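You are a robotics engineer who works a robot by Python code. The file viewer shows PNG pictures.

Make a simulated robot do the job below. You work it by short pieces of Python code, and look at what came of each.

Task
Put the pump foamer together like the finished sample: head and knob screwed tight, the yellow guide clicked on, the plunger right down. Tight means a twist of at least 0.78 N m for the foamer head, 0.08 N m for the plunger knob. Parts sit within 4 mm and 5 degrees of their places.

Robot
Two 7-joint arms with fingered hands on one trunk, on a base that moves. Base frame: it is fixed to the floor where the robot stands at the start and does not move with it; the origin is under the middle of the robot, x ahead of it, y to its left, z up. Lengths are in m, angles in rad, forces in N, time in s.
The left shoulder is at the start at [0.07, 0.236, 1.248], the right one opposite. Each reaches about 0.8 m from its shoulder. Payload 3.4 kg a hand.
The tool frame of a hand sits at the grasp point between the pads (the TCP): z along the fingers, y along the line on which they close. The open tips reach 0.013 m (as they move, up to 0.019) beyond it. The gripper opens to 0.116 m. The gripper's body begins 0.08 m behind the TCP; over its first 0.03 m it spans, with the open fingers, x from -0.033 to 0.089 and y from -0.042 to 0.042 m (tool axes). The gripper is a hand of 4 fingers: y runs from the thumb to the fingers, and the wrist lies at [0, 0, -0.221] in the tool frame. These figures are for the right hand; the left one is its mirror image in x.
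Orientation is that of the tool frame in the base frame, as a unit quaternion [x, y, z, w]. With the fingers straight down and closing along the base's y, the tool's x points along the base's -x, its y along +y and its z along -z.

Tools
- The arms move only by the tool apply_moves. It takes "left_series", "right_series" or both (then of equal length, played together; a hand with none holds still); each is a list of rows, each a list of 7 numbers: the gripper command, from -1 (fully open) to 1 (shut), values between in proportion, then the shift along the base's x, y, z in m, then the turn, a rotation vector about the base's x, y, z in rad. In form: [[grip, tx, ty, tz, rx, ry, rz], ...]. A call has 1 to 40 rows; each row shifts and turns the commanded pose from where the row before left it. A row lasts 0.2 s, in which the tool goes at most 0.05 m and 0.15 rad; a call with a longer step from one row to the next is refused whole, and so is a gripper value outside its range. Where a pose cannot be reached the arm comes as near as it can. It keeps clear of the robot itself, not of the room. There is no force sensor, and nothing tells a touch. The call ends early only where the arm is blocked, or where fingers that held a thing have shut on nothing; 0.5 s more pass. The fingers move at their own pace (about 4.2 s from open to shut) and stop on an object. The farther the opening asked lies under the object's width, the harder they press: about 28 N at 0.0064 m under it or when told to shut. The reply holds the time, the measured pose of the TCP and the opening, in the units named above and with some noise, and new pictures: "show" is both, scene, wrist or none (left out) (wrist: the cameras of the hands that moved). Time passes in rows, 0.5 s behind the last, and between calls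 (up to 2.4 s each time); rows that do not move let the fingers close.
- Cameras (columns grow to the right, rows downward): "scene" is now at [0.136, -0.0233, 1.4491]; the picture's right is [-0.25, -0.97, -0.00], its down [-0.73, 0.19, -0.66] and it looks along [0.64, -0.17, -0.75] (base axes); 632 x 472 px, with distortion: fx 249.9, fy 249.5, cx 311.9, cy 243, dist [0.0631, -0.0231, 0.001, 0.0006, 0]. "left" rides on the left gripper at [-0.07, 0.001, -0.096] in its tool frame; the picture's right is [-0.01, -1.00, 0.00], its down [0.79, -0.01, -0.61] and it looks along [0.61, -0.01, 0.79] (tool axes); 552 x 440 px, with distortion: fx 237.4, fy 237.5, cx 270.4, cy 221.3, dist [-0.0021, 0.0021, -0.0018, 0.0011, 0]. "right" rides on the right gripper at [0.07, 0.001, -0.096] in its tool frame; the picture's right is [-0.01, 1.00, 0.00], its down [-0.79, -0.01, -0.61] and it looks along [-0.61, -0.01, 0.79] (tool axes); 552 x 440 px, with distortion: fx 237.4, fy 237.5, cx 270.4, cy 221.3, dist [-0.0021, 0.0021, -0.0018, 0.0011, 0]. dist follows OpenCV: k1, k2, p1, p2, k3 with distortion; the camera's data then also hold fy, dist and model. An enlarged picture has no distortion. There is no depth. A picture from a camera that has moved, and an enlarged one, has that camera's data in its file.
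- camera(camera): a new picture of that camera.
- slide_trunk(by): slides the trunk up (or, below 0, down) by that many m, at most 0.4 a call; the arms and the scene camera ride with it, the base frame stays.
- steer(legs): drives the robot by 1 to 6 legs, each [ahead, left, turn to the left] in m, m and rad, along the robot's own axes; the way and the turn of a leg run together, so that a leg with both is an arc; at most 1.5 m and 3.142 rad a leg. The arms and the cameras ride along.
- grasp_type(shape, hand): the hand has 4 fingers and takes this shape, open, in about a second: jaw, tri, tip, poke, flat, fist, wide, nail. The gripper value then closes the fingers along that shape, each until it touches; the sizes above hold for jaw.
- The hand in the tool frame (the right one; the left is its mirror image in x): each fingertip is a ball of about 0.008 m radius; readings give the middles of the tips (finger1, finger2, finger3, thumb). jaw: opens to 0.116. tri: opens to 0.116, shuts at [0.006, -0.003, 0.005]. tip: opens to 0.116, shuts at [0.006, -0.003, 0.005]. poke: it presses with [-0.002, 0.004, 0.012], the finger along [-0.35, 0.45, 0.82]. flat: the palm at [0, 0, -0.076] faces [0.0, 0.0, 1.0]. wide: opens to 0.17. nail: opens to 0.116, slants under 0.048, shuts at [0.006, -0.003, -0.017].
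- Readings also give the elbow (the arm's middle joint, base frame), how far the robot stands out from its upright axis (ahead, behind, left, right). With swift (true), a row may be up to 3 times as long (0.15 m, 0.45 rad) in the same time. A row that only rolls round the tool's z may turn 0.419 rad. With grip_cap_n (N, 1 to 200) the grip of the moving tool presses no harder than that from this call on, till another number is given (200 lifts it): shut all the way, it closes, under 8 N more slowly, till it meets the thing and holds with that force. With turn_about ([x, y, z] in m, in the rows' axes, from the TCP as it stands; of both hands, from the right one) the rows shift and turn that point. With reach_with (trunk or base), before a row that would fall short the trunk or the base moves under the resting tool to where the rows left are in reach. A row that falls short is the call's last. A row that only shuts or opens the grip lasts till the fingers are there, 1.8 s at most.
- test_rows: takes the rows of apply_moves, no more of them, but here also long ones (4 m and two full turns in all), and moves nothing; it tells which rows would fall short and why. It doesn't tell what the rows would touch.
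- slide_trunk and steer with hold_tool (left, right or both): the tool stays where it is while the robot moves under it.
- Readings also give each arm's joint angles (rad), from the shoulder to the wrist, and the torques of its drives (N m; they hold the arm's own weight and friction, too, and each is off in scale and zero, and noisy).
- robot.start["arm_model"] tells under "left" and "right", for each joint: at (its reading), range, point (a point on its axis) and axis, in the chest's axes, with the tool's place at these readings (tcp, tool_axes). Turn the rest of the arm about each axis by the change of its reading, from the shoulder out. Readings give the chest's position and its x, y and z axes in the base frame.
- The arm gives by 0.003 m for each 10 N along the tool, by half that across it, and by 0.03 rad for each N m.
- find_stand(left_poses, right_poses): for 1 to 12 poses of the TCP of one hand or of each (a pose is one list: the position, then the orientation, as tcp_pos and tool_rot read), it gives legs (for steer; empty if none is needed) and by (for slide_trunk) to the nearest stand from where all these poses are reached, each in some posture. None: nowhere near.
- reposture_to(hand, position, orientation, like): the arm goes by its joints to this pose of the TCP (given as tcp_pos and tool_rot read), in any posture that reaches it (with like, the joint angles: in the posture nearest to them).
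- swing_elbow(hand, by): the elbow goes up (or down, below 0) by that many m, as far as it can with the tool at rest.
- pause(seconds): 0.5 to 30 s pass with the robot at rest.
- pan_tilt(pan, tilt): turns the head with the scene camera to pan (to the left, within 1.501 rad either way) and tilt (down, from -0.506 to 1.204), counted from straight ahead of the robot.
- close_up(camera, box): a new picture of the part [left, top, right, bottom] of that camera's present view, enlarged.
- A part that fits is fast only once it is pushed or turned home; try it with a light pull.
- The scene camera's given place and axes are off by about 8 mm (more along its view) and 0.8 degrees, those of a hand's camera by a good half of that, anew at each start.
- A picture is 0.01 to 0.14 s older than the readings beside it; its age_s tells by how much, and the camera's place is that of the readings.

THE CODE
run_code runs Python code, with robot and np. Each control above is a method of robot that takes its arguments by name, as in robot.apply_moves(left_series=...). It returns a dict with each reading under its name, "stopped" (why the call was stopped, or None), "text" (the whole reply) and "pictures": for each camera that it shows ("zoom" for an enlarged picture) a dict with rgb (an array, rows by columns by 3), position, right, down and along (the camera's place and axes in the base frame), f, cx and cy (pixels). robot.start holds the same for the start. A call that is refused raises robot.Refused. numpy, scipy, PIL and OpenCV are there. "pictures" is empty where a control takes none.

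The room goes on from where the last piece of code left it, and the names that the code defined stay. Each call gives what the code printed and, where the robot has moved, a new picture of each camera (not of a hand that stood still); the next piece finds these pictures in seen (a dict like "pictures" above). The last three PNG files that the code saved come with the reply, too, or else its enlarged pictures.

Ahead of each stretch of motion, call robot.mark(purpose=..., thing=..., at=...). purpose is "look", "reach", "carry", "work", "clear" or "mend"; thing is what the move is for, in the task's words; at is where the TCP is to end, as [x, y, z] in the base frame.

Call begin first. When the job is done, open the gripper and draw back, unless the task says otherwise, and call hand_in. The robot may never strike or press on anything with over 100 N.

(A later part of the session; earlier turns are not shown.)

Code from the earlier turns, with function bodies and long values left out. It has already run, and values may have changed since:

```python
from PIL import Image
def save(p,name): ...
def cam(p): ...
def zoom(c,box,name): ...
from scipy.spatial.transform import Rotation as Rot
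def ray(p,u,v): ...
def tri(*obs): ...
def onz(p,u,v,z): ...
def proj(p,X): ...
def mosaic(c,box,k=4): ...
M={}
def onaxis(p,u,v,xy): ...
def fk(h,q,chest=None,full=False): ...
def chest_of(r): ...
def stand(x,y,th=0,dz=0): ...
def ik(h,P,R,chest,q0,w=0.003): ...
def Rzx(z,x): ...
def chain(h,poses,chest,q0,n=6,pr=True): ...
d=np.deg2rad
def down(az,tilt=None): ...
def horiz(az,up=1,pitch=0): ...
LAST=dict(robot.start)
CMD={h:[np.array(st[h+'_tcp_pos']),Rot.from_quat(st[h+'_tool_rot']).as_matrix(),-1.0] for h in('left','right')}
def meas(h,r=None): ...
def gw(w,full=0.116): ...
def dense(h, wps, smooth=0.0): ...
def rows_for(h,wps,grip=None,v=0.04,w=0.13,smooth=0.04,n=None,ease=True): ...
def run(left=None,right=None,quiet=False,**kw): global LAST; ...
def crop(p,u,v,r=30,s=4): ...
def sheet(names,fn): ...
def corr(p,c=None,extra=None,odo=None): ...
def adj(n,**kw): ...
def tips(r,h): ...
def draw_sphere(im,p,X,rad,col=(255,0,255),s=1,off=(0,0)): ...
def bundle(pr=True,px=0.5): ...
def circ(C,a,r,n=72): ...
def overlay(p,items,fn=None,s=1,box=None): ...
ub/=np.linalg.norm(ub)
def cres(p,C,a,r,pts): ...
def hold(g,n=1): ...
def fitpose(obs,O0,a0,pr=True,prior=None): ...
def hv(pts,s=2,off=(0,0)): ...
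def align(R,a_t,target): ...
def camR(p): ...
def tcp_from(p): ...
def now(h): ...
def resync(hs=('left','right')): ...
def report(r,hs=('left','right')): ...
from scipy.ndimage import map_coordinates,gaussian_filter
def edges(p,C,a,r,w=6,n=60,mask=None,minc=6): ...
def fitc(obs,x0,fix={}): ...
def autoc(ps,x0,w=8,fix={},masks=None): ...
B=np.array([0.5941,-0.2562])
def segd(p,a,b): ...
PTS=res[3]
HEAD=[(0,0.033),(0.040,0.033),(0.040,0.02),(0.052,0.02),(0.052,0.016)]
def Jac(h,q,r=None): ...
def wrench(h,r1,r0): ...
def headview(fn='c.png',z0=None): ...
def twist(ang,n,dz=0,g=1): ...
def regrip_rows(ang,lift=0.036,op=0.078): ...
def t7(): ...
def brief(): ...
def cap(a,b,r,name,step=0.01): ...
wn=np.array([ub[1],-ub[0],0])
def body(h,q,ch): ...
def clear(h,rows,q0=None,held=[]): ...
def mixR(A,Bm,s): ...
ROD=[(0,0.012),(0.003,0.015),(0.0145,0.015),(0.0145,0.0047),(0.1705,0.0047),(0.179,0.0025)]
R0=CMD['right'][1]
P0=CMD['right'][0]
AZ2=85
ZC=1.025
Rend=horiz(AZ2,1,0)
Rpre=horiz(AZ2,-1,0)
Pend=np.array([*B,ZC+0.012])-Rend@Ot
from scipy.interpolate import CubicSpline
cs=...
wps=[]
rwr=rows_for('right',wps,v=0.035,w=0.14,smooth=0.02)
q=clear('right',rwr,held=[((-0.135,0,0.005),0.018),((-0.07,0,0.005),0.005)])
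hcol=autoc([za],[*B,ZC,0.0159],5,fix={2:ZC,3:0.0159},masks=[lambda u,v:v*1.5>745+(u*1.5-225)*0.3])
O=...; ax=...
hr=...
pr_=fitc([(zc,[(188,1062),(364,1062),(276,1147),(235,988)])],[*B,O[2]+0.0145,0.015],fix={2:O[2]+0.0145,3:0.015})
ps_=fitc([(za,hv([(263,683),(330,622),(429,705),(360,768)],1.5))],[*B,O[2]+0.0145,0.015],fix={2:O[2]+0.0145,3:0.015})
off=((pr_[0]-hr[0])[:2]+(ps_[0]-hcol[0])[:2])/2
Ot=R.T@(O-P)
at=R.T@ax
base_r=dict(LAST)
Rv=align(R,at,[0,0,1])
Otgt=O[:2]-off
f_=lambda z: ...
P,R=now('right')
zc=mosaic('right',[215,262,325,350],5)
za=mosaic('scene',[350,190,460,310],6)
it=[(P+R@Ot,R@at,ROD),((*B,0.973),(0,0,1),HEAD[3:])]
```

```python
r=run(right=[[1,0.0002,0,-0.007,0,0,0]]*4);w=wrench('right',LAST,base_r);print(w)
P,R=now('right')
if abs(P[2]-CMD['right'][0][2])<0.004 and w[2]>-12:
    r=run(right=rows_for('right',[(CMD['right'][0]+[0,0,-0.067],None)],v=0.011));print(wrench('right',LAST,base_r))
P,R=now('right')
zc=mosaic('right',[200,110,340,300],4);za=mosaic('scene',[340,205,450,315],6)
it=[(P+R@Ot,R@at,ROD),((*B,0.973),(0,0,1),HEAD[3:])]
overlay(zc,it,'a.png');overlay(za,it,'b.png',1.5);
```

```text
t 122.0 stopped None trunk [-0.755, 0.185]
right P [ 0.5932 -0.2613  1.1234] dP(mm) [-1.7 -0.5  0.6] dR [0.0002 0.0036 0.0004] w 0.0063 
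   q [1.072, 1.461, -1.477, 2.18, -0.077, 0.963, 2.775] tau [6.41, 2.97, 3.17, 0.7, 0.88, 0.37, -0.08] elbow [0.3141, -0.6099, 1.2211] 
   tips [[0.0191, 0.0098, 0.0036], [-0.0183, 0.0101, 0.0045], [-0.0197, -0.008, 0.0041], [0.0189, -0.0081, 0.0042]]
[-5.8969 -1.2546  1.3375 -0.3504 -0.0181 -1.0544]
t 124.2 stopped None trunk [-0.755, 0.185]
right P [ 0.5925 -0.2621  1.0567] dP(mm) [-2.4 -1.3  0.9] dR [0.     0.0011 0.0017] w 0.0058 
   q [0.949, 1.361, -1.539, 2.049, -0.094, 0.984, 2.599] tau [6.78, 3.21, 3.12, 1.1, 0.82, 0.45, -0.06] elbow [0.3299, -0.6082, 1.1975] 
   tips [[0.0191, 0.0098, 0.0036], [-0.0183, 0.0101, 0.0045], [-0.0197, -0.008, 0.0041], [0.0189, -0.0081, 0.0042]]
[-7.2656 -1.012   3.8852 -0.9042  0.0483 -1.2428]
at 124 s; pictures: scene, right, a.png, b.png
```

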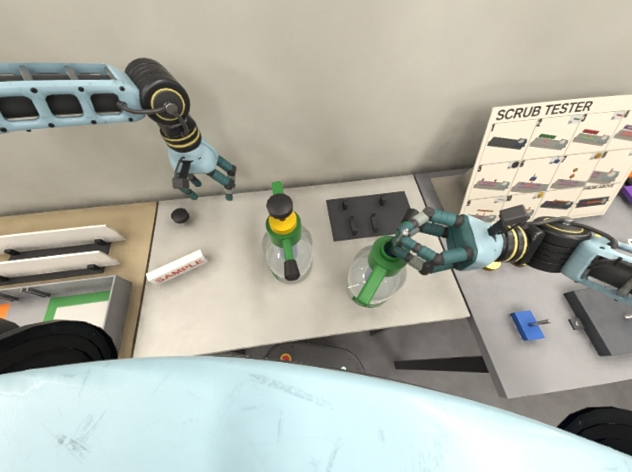

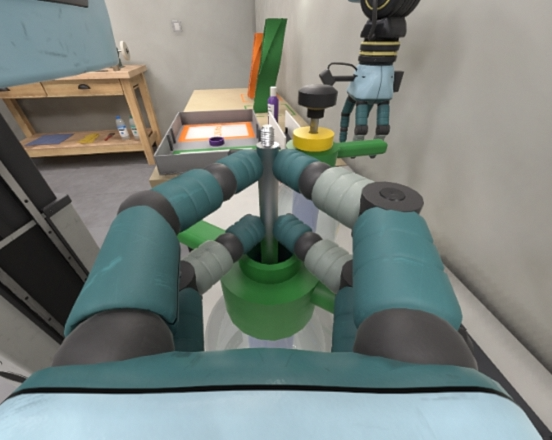

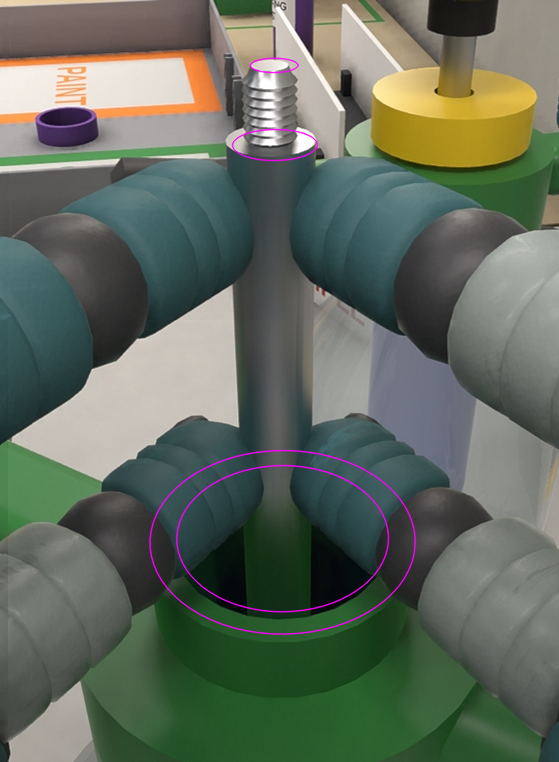

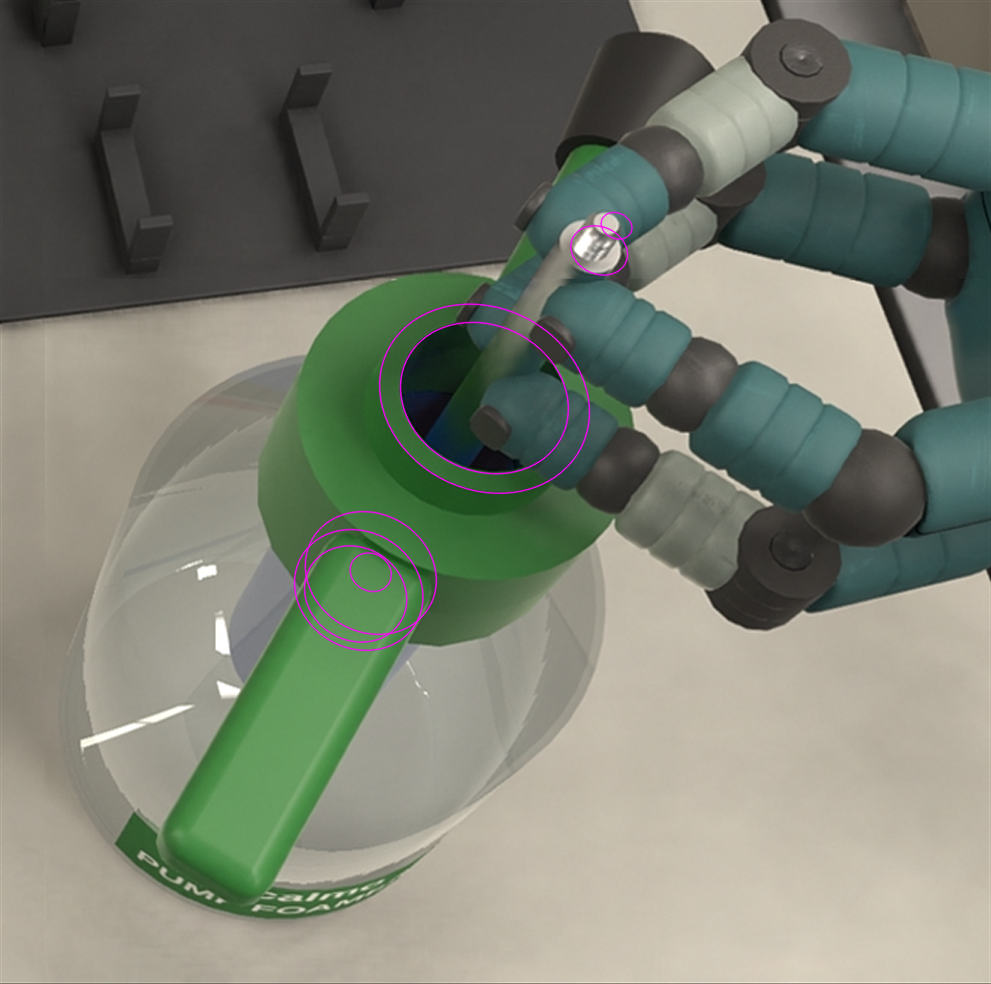

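```python
hd2=np.array([np.cos(d(AZ2)),np.sin(d(AZ2)),0]);Ppin=CMD['right'][0].copy()
robot.mark(purpose='clear',thing='plunger',at=list(map(float,Ppin-hd2*0.1)))
r=run(right=hold(gw(0.013,0.17))+hold(gw(0.034,0.17))+rows_for('right',[(Ppin-hd2*0.1,None)],grip=gw(0.034,0.17),v=0.025))
zc=mosaic('right',[200,90,340,200],4);za=mosaic('scene',[340,215,450,295],6)
it=[((*B,0.879),(0,0,1),ROD[-2:]),((*B,0.973),(0,0,1),HEAD[3:])]
overlay(zc,it,'a.png',1.5);overlay(za,it,'b.png',1.5);
```

```text
t 128.2 stopped None trunk [-0.755, 0.185]
right P [ 0.5858 -0.361   1.0559] dP(mm) [-0.3 -0.5  0.2] dR [-0.002   0.0015  0.0022] w 0.0343 
   q [0.939, 1.477, -1.508, 1.84, -0.079, 1.309, 2.588] tau [6.59, 4.47, 3.3, 0.51, 0.91, 0.4, 0.0] elbow [0.3049, -0.6088, 1.2161] 
   tips [[0.0195, 0.0251, 0.0039], [-0.019, 0.0251, 0.003], [-0.0189, -0.0258, 0.0044], [0.0193, -0.0243, 0.0056]]
at 128 s; pictures: scene, right, a.png, b.png
```

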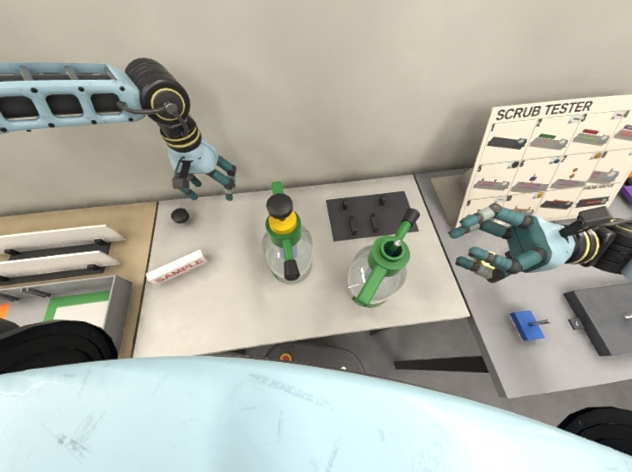

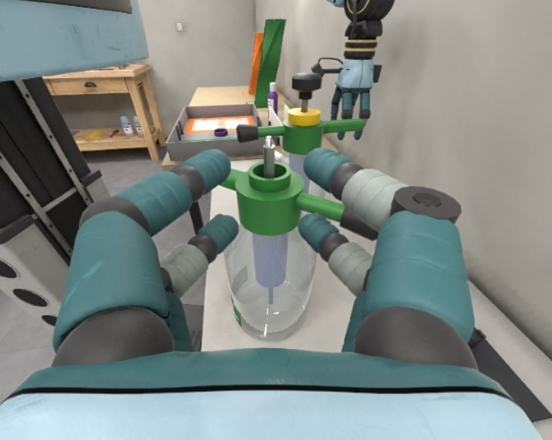

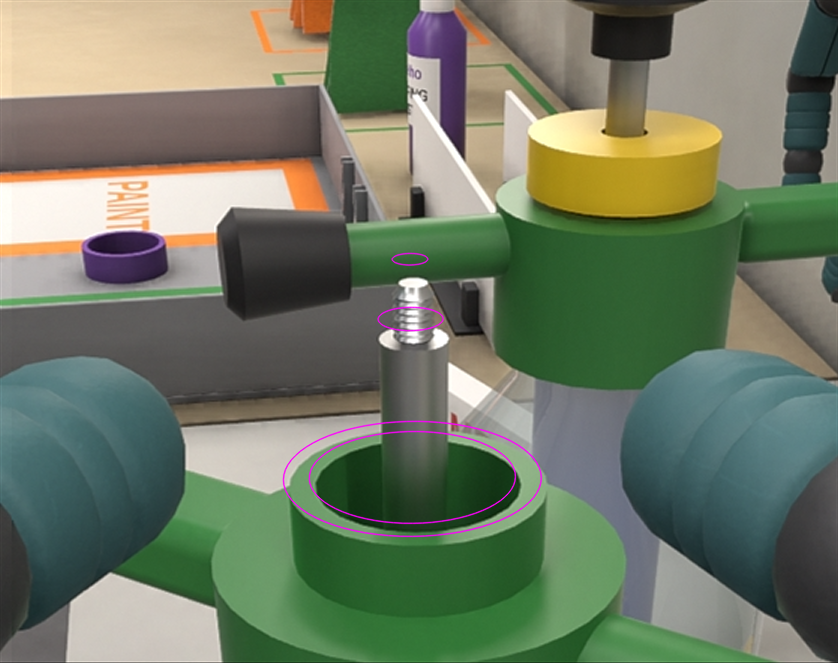

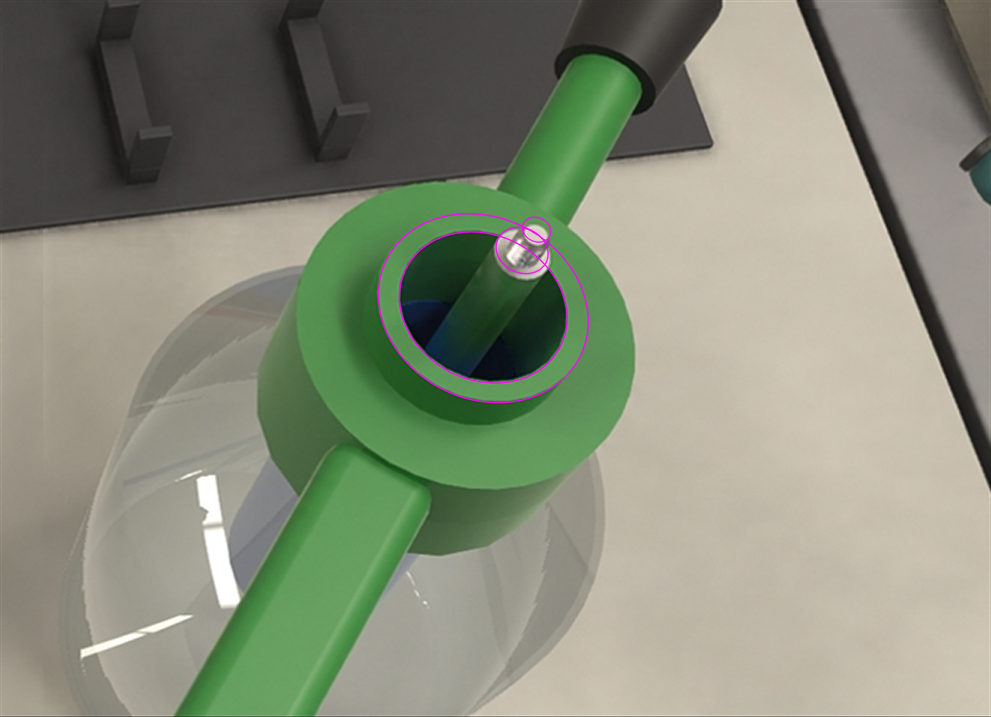

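```python
zb=mosaic('left',[0,100,480,260],3)
G0=np.array([0.8547,-0.0444]);K0=np.array([0.8203,0.234])
GUIDE=[(0,0.025),(0.0145,0.025),(0.0145,0.0056)];KNOB=[(0,0.01),(0.0145,0.022),(0.027,0.022)]
overlay(zb,[((*G0,0.7995),(0,0,1),GUIDE),((*K0,0.7995),(0,0,1),KNOB)],'a.png')
resync(['left'])
rwl=rows_for('left',[((0.84,0.05,0.875),down(0)),((*G0,0.852),down(4)),((*G0,0.84),down(4))],grip=gw(0.062),v=0.03,smooth=0.03)
clear('left',rwl+[[0,0,0,-0.025,0,0,0]])
print(len(rwl),robot.test_rows(left_series=rwl+[[0,0,0,-0.025,0,0,0]])['text'])
```

```text
left ikerr 0.0000 q [ 1.42  0.37 -2.08  1.11 -1.44  1.01  2.59] elbow [0.68  0.148 1.196] [((0.005, 9), ('wrist', 'back edge')), ((0.009, 9), ('box', 'back edge')), ((0.018, 6), ('cable', 's-handle')), ((0.018, 9), ('forearm', 'back edge')), ((0.023, 6), ('cam', 's-handle')), ((0.023, 9), ('palm', 'back edge')), ((0.024, 9), ('hand', 'back edge'))]
9 every row is in reach
left fingertips at the last pose, as now bent (base frame): [[0.84, -0.086, 0.81], [0.877, -0.084, 0.81], [0.872, -0.006, 0.81], [0.834, -0.008, 0.81]]
at 128 s; pictures: scene, a.png
```

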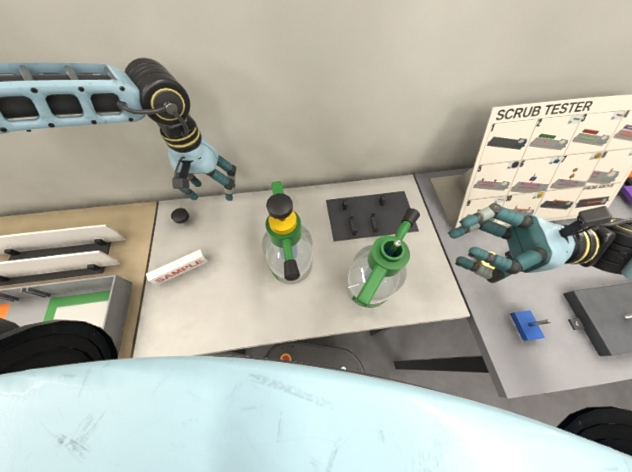

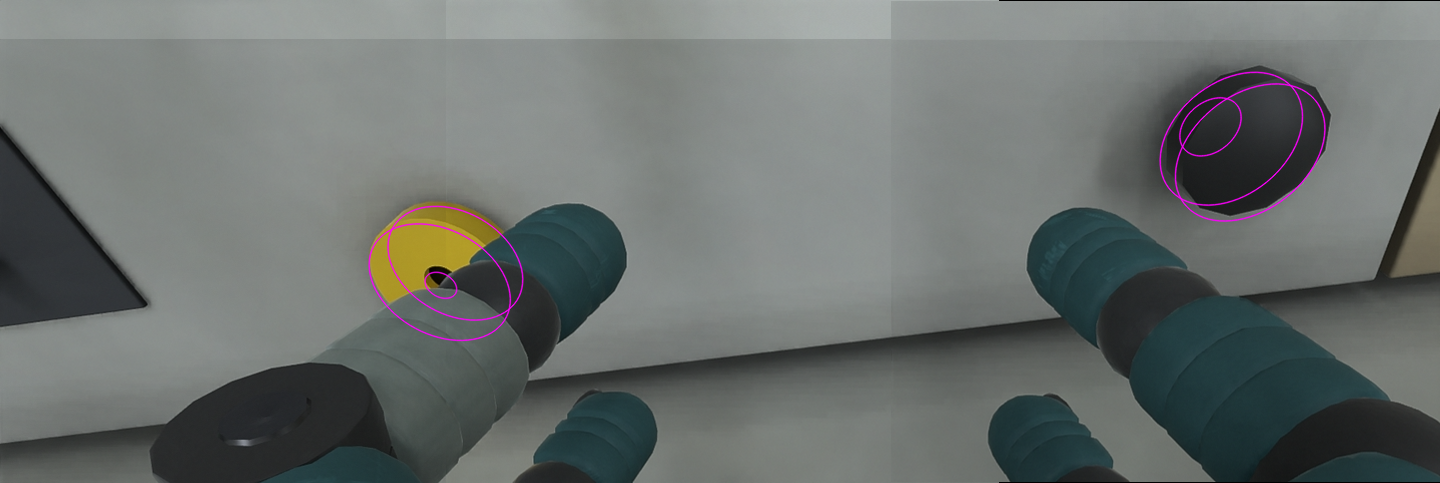

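```python
def wallpatch(p,gap):
    q=corr(p);ys=np.arange(0.02,0.33,0.002);zs=np.arange(0.86,1.05,0.002)
    Y,Zz=np.meshgrid(ys,zs);X=PTS['tFR']*[1,1,0]+wn*gap+Y[...,None]*ub+Zz[...,None]*np.array([0,0,1])
    uv=proj(q,X.reshape(-1,3));g=map_coordinates(p['rgb'].astype(float).mean(2),[uv[:,1],uv[:,0]],order=1).reshape(Y.shape)
    g=gaussian_filter(g,1.5)-gaussian_filter(g,7);return (g-g.mean())/g.std()
print([(round(g,3),round(float((wallpatch(M['s0'],g)*wallpatch(M['s2'],g)).mean()),2)) for g in np.arange(0,0.12,0.008)])
zc=mosaic('right',[290,0,420,150],4);q=corr(zc);P,R=now('left');im=zc['rgb'].copy()
for n,X,rad in body('left',LAST['left_joint angles'],chest_of(LAST)): draw_sphere(im,q,X,rad)
Image.fromarray(im).save('a.png')
```

```text
[(np.float64(0.0), -0.07), (np.float64(0.008), -0.09), (np.float64(0.016), -0.08), (np.float64(0.024), -0.05), (np.float64(0.032), -0.03), (np.float64(0.04), -0.02), (np.float64(0.048), -0.01), (np.float64(0.056), -0.02), (np.float64(0.064), -0.03), (np.float64(0.072), -0.03), (np.float64(0.08), -0.04), (np.float64(0.088), -0.04), (np.float64(0.096), -0.04), (np.float64(0.104), -0.04), (np.float64(0.112), -0.04)]
at 128 s; pictures: a.png
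```

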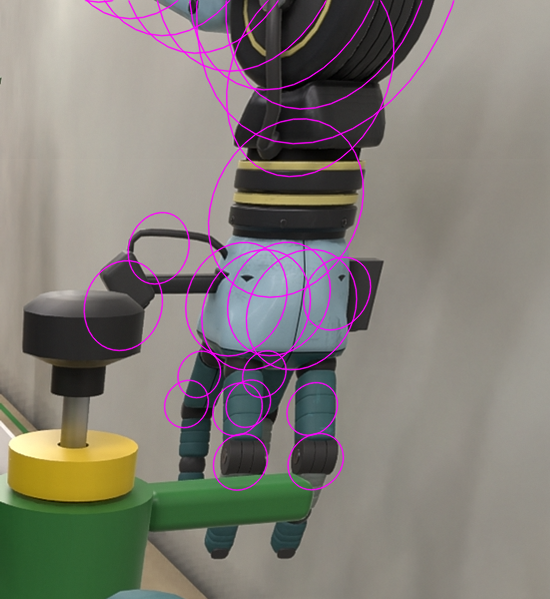

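```python
rwl=rows_for('left',[((0.84,0.055,0.86),down(0)),((*G0,0.84),down(4))],grip=gw(0.062),v=0.025,smooth=0.03)
robot.mark(purpose='reach',thing='yellow guide',at=[float(G0[0]),float(G0[1]),0.815])
r=run(left=rwl)
zb=mosaic('left',[150,80,400,300],3);P,R=now('left')
a=autoc([zb],[*G0,0.814,0.0056],14,fix={2:0.8138});b=autoc([zb],[*a[0][:2],0.814,0.025],8,fix={3:0.025});print(a,b,P)
overlay(zb,[((*a[0][:2],0.7993),(0,0,1),GUIDE)],'a.png');
save(mosaic('right',[300,90,440,200],4),'b.png')
```

```text
t 131.5 stopped None trunk [-0.755, 0.185]
left P [ 0.8555 -0.0439  0.8416] dP(mm) [0.8 0.5 1.6] dR [ 0.0016  0.0008 -0.008 ] w 0.0621 
   q [1.492, 0.415, -2.075, 1.211, -1.443, 1.044, 2.62] tau [14.27, 0.11, 4.58, -0.58, 0.06, -0.06, -0.02] elbow [0.6842, 0.1566, 1.2145] 
   tips [[-0.0186, 0.0394, 0.0043], [0.0194, 0.039, 0.0052], [0.019, -0.0389, 0.0053], [-0.0183, -0.0389, 0.0049]]
(array([ 0.852 , -0.0432,  0.8138,  0.0052]), 1.18) (array([ 0.8532, -0.0431,  0.8139,  0.025 ]), 0.19) [ 0.8555 -0.0439  0.8416]
at 132 s; pictures: scene, right, left, a.png, b.png
```

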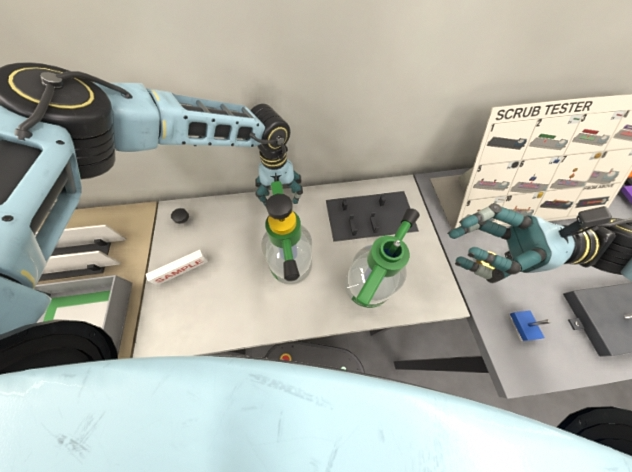

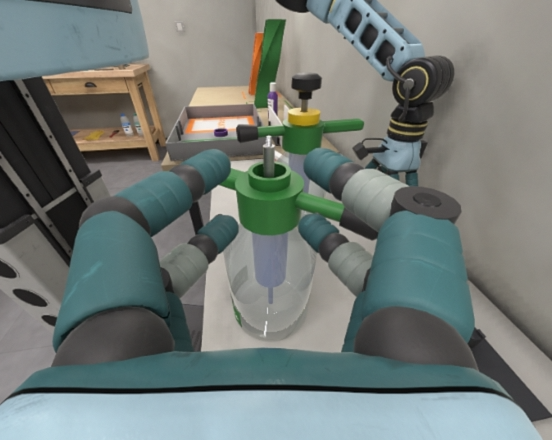

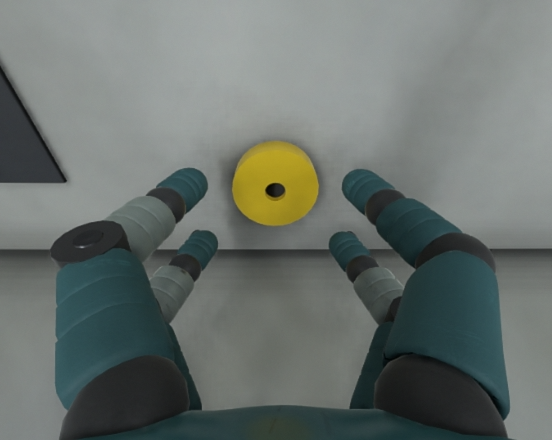

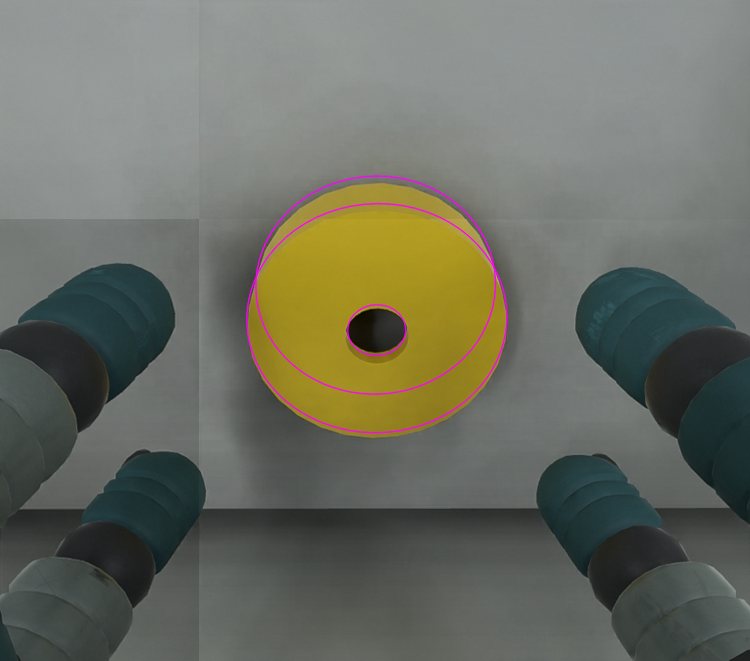

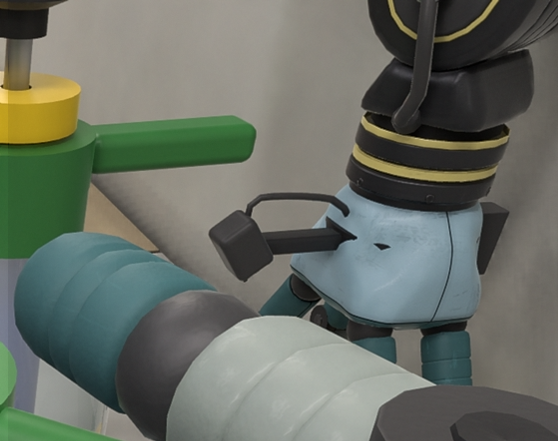

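```python
resync(['left'])
r=run(left=rows_for('left',[((b[0][0],b[0][1],b[0][2]+0.0002),down(4))],v=0.01)+hold(1,2))
def inhand(h,r_,zrel,w=16,box=[170,110,380,300],fn=None,prof=None):
    zb=mosaic(h,box,3);P,R=now(h);X=P+R@[0,0,zrel]
    a=autoc([zb],[*X,r_],w,fix={3:r_});t=R.T@(a[0][:3]-P);print('in hand',t,a[1])
    if fn: overlay(zb,[(a[0][:3],(0,0,1),prof or [(0,r_)])],fn)
    return t,zb
tg,zb=inhand('left',0.025,0,fn='a.png',prof=[(0,0.025),(-0.0145,0.025),(0,0.0056)])
robot.mark(purpose='carry',thing='yellow guide',at=[float(B[0]),float(B[1]),1.031])
r=run(left=rows_for('left',[(CMD['left'][0]+[0,0.004,0.022],None)],v=0.012))
tg,zb=inhand('left',0.025,0,fn='b.png',prof=[(0,0.025),(-0.0145,0.025),(0,0.0056)])
```

```text
t 135.0 stopped None trunk [-0.755, 0.185]
left P [ 0.8537 -0.0431  0.8129] dP(mm) [ 0.6 -0.1 -1.2] dR [0.0035 0.0013 0.0005] w 0.0293 
   q [1.428, 0.386, -2.084, 1.147, -1.456, 1.002, 2.609] tau [14.7, -0.72, 4.25, -0.77, 0.07, 0.04, 0.04] elbow [0.6835, 0.1539, 1.1978] 
   tips [[-0.0189, 0.02, 0.0032], [0.0183, 0.0222, 0.004], [0.0193, -0.0175, 0.0029], [-0.0195, -0.0186, 0.003]]
in hand [-0.0002  0.001  -0.0014] 0.44
t 136.4 stopped None trunk [-0.755, 0.185]
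left P [ 0.8543 -0.038   0.8343] dP(mm) [ 1.1  1.1 -1.9] dR [ 0.003   0.0006 -0.0013] w 0.03 
   q [1.48, 0.429, -2.079, 1.22, -1.456, 1.03, 2.627] tau [15.29, 0.2, 4.77, -0.16, 0.14, 0.1, 0.02] elbow [0.6834, 0.1617, 1.21] 
   tips [[-0.0196, 0.0221, 0.004], [0.0183, 0.0222, 0.004], [0.0196, -0.0217, 0.0037], [-0.0195, -0.0186, 0.003]]
in hand [-0.0003  0.0009 -0.0012] 0.31
at 136 s; pictures: scene, left, a.png, b.png
```

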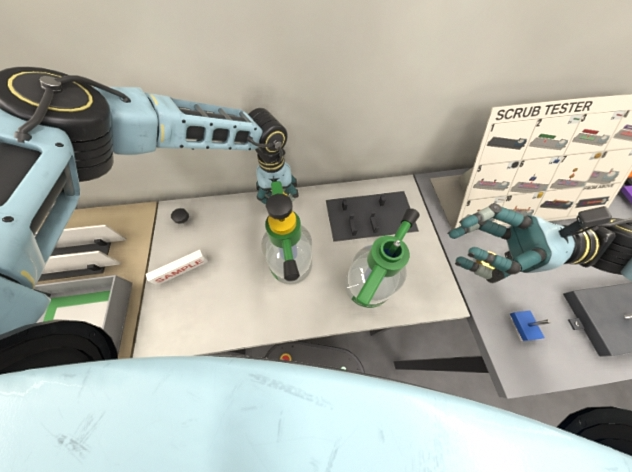

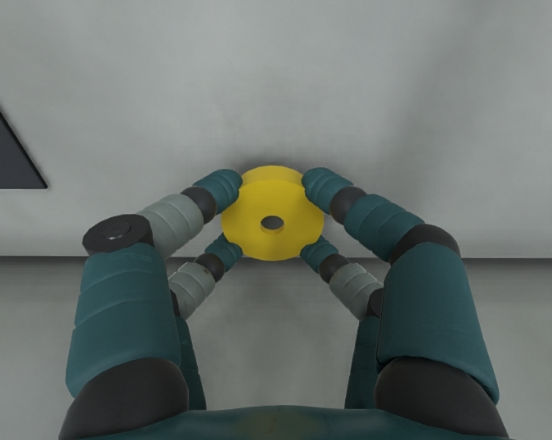

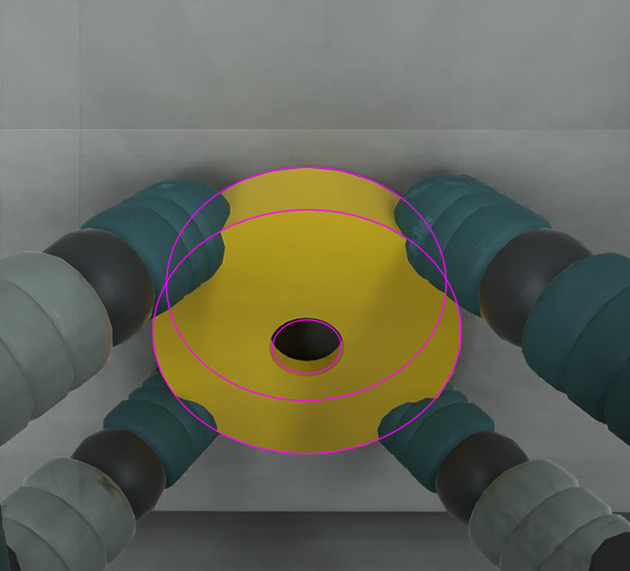

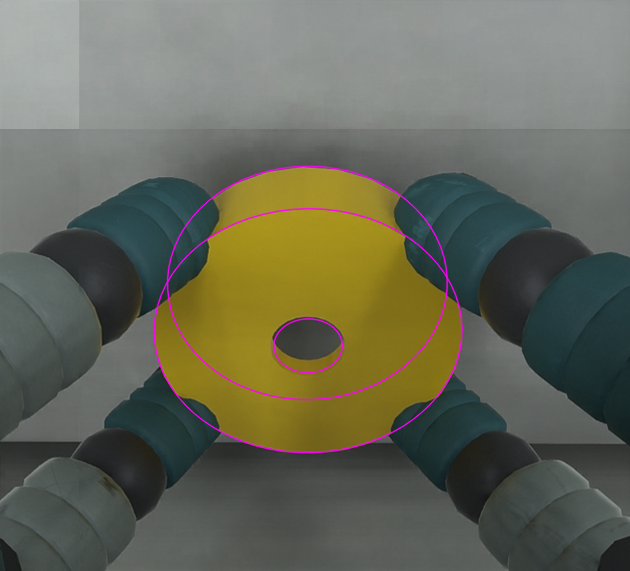

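```python
B=np.array([0.5944,-0.2562]);resync(['left']);PHIG=-70
Rg2=down(PHIG);fg=lambda z:np.array([*B,z])-Rg2@tg
rwl=rows_for('left',[((0.835,0.085,0.86),down(0)),((0.78,0.09,1.13),down(-20)),((0.62,-0.2,1.135),down(-62)),(fg(1.11),Rg2),(fg(1.076),Rg2)],v=0.038,smooth=0.035)
clear('left',rwl,held=[((0,0,0),0.03)]);t=robot.test_rows(left_series=rwl)['text'];print(len(rwl),t)
```

```text
left ikerr 0.0000 q [ 1.97 -0.03 -1.74  1.69 -1.19  1.35  2.2 ] elbow [0.652 0.038 1.351] [((0.005, 0), ('wrist', 'back edge')), ((0.006, 0), ('held', 'table')), ((0.01, 0), ('box', 'back edge')), ((0.01, 23), ('held', 'head')), ((0.018, 0), ('forearm', 'back edge')), ((0.021, 16), ('held', 's-knob')), ((0.023, 0), ('palm', 'back edge'))]
24 every row is in reach
left fingertips at the last pose, as now bent (base frame): [[0.567, -0.249, 1.071], [0.579, -0.285, 1.072], [0.62, -0.269, 1.071], [0.605, -0.234, 1.072]]
at 136 s; pictures: scene
```

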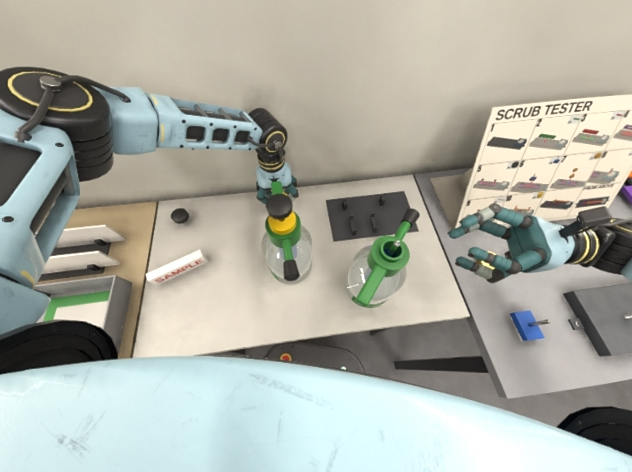

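```python
r=run(left=rwl);P,R=now('left')
zc=mosaic('right',[215,85,325,200],6);za=mosaic('scene',[350,205,450,285],6)
Og=P+R@tg
it=[((*B,0.877),(0,0,1),ROD[-2:]),((*B,0.973),(0,0,1),HEAD[1:2]+HEAD[3:]),(Og-[0,0,0.0145],(0,0,1),GUIDE)]
overlay(zc,it,'a.png',1.5);overlay(za,it,'b.png',1.5);
```

```text
t 141.8 stopped None trunk [-0.755, 0.185]
left P [ 0.5926 -0.257   1.0772] dP(mm) [-2.8 -0.9  2.4] dR [-0.0024  0.0081  0.0054] w 0.0301 
   q [2.005, -0.035, -1.752, 1.698, -1.152, 1.332, 2.201] tau [10.32, 3.14, 5.14, -1.58, -0.01, -0.02, 0.03] elbow [0.6494, 0.0389, 1.3577] 
   tips [[-0.0196, 0.0221, 0.004], [0.0183, 0.0222, 0.004], [0.0196, -0.0217, 0.0037], [-0.0202, -0.0197, 0.0027]]
at 142 s; pictures: scene, left, a.png, b.png
```

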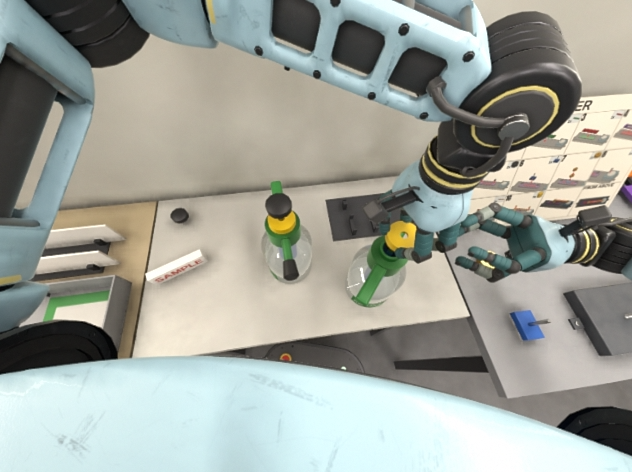

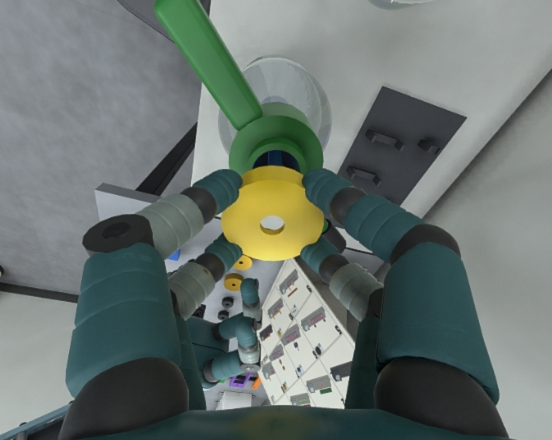

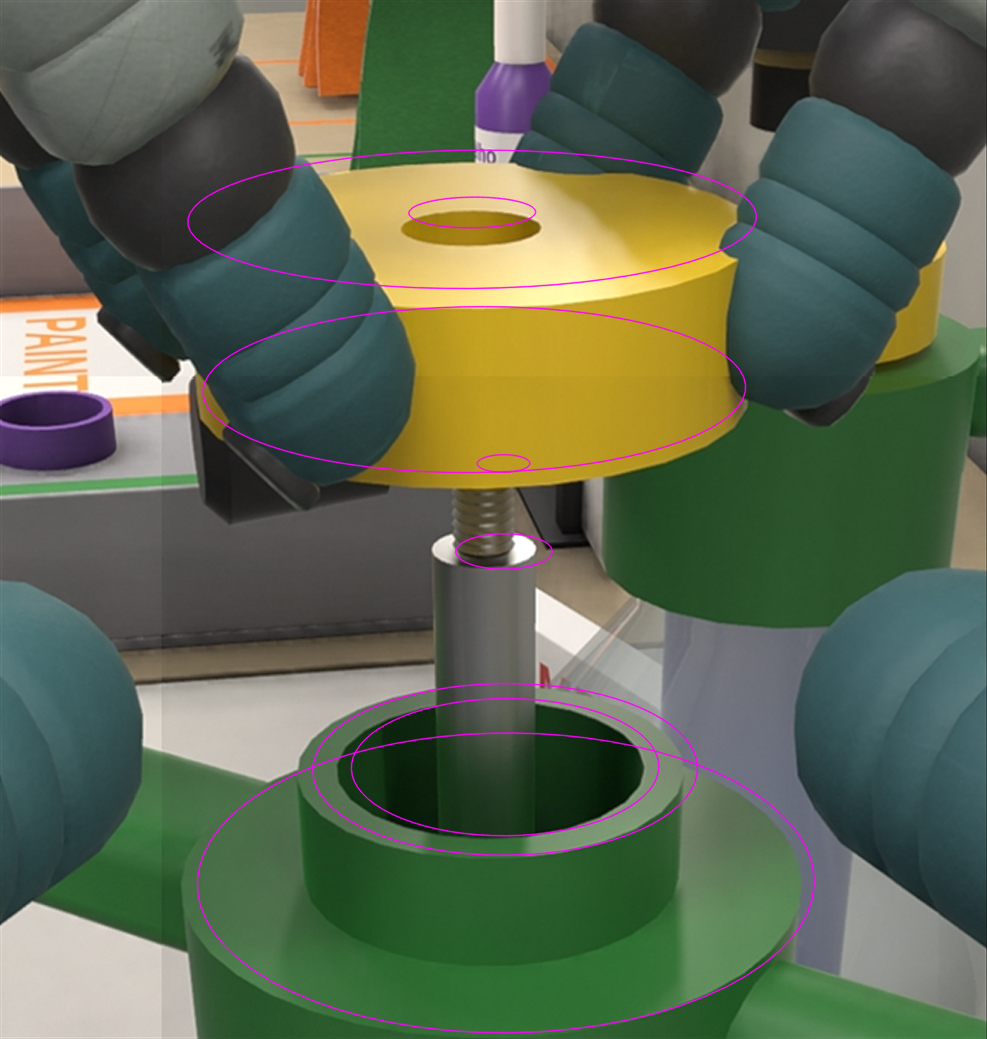

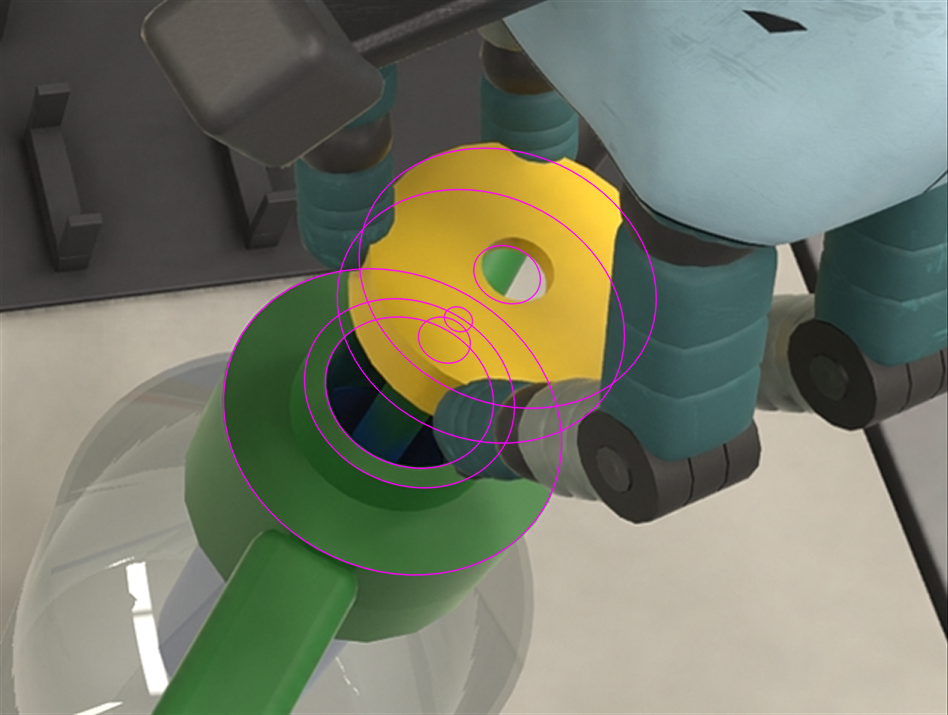

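```python
CC=np.array([*B,ZC])
def anchor(p,uv,X=None):
    X=CC if X is None else X
    o,dv=ray(corr(p),*uv);w=X-o;q=dict(p);q['position']=p['position']+(w-dv*(w@dv));return q
def centre(p,pts,z,r_):
    f=fitc([(p,pts)],[*B,z,r_],fix={2:z});return tuple(proj(corr(p),f[0][:3])[0]),f
cs_,f1=centre(za,hv([(326,385),(420,467),(350,436),(340,338)],1.5),ZC,0.0159)
cr_,f2=centre(zc,hv([(337,770),(643,767),(490,838),(400,712),(580,711)],1.5),ZC,0.0159);print(f1,f2)
qa,qc=anchor(za,cs_),anchor(zc,cr_)
gh=tri((corr(qa),517/1.5,269/1.5),(corr(qc),471/1.5,228/1.5));print('guide hole',gh)
o,dv=ray(corr(qc),484/1.5,550/1.5);print('rod shoulder at y=B',o+dv*(B[1]-0.0005-o[1])/dv[1])
print(R)
```

```text
(array([ 0.5949, -0.2568,  1.025 ,  0.0164]), 0.07) (array([ 0.5929, -0.2563,  1.025 ,  0.016 ]), 0.42)
guide hole (array([ 0.5927, -0.2589,  1.0775]), [0.0002, 0.0002])
rod shoulder at y=B [ 0.594  -0.2567  1.0479]
[[ 0.347  -0.9378 -0.0081]
 [-0.9378 -0.347  -0.0024]
 [-0.0005  0.0085 -1.    ]]
at 142 s; pictures: none, as the robot has not moved
```

```python
resync(['left']);P,R=now('left');base_l=dict(LAST)
dxy=np.array([0.5942,-0.2565])-gh[0][:2]
r=run(left=rows_for('left',[(P+[*dxy,-0.010],Rg2),(P+[*dxy,1.0545-gh[0][2]],Rg2)],v=0.008,smooth=0.003))
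zc=mosaic('right',[222,115,314,188],6);za=mosaic('scene',[360,215,440,275],8)
it=[((*B,0.973),(0,0,1),HEAD[1:2])]
overlay(zc,it,'a.png',1.5);overlay(za,it,'b.png',1.5);print(wrench('left',LAST,base_l))
```

```text
t 143.7 stopped None trunk [-0.755, 0.185]
left P [ 0.5954 -0.2546  1.0537] dP(mm) [ 1.4  0.1 -0.6] dR [-0.0042 -0.0029  0.0033] w 0.0303 
   q [1.979, -0.04, -1.798, 1.721, -1.196, 1.285, 2.22] tau [10.79, 2.62, 5.33, -1.81, 0.12, 0.04, 0.05] elbow [0.6488, 0.0358, 1.3491] 
   tips [[-0.0196, 0.0221, 0.004], [0.0183, 0.0222, 0.004], [0.0196, -0.0217, 0.0037], [-0.0202, -0.0197, 0.0027]]
[-0.1312 -2.6047  0.6905  0.6783  0.0641  0.0254]
at 144 s; pictures: scene, left, a.png, b.png
```

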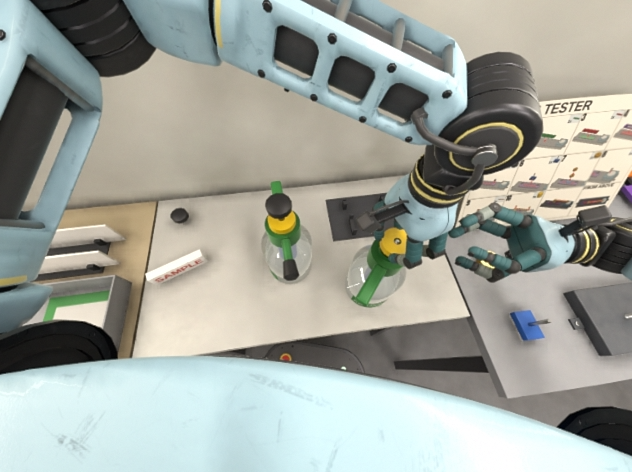

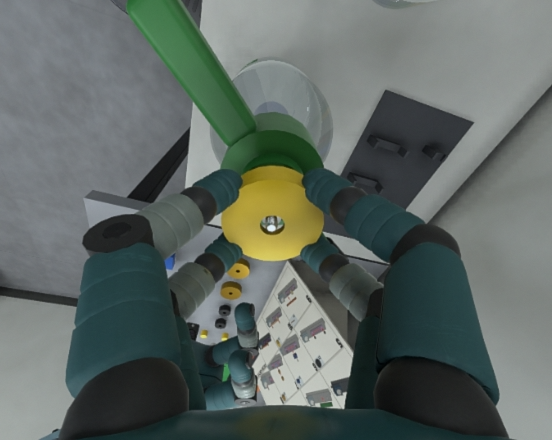

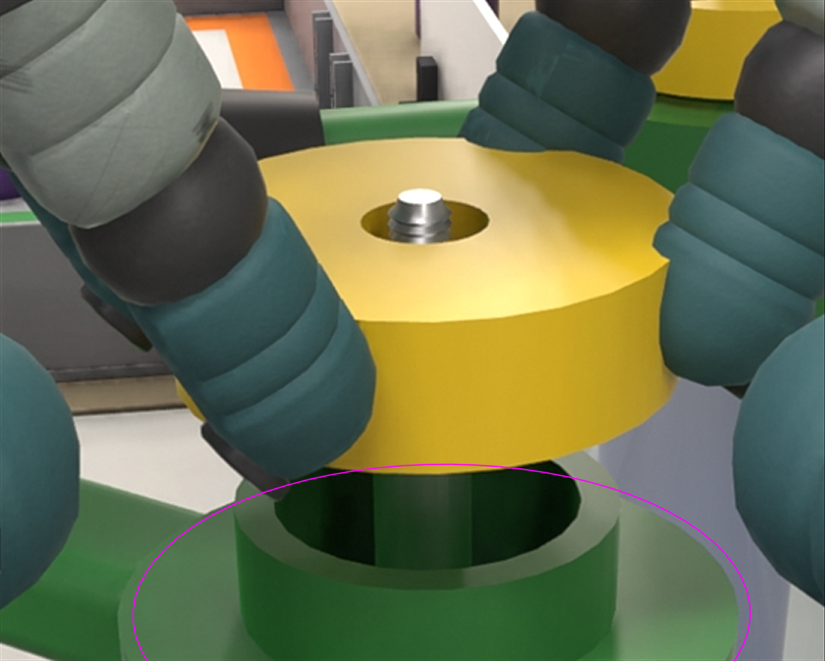

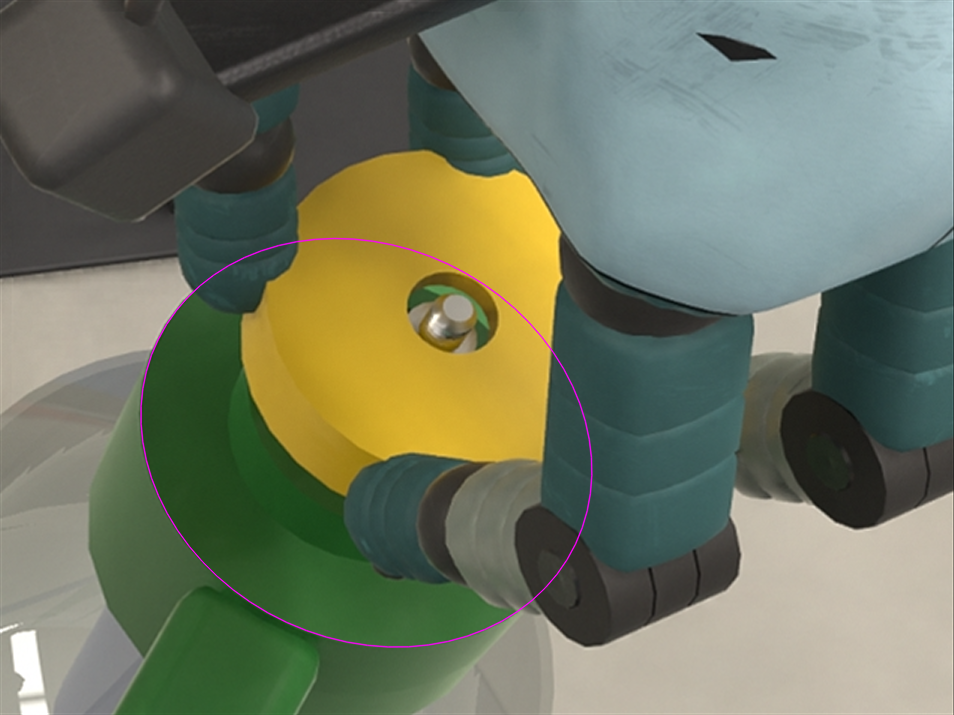

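```python
def guideview(z0):
    zc=mosaic('right',[222,130,314,203],6);za=mosaic('scene',[355,220,435,280],8)
    uv=proj(corr(zc),[*B,1.013])[0]
    h_=autoc([zc],[B[0]-0.001,B[1],1.013,0.033],16,fix={1:B[1],3:0.033},masks=[lambda u,v:v>uv[1]-10])
    g_=autoc([zc],[h_[0][0],B[1],z0,0.025],14,fix={1:B[1],3:0.025},masks=[lambda u,v:abs(u-uv[0]-40)<90 and v>proj(corr(zc),[*B,z0])[0][1]])
    print('head top',h_,'guide top',g_,'diff',g_[0][2]-h_[0][2])
    overlay(zc,[(h_[0][:3],(0,0,1),[(0,0.033),(0.002,0.025),(0.0165,0.025)])],'a.png',1.5);overlay(za,[],'b.png',1.5);return zc
r=run(left=rows_for('left',[(CMD['left'][0]+[-0.0002,0,-0.0245],None)],v=0.005));print(wrench('left',LAST,base_l))
guideview(1.0315);
```

```text
t 145.5 stopped None trunk [-0.755, 0.185]
left P [ 0.595  -0.2568  1.0352] dP(mm) [ 1.2 -2.1  5.5] dR [-0.0013 -0.0001  0.0059] w 0.0306 
   q [1.95, -0.059, -1.829, 1.705, -1.218, 1.258, 2.218] tau [5.22, -1.42, -0.12, 0.45, 0.09, -0.31, 0.05] elbow [0.6524, 0.0296, 1.3406] 
   tips [[-0.0196, 0.0221, 0.004], [0.0183, 0.0222, 0.004], [0.0196, -0.0217, 0.0037], [-0.0202, -0.0197, 0.0027]]
[ -1.876   -7.6844 -20.7206   1.4447  -0.267    0.0271]
head top (array([ 0.5924, -0.2562,  1.0111,  0.033 ]), 0.35) guide top (array([ 0.593 , -0.2562,  1.0342,  0.025 ]), 0.08) diff 0.023057003881689297
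at 146 s; pictures: scene, left, a.png, b.png
```

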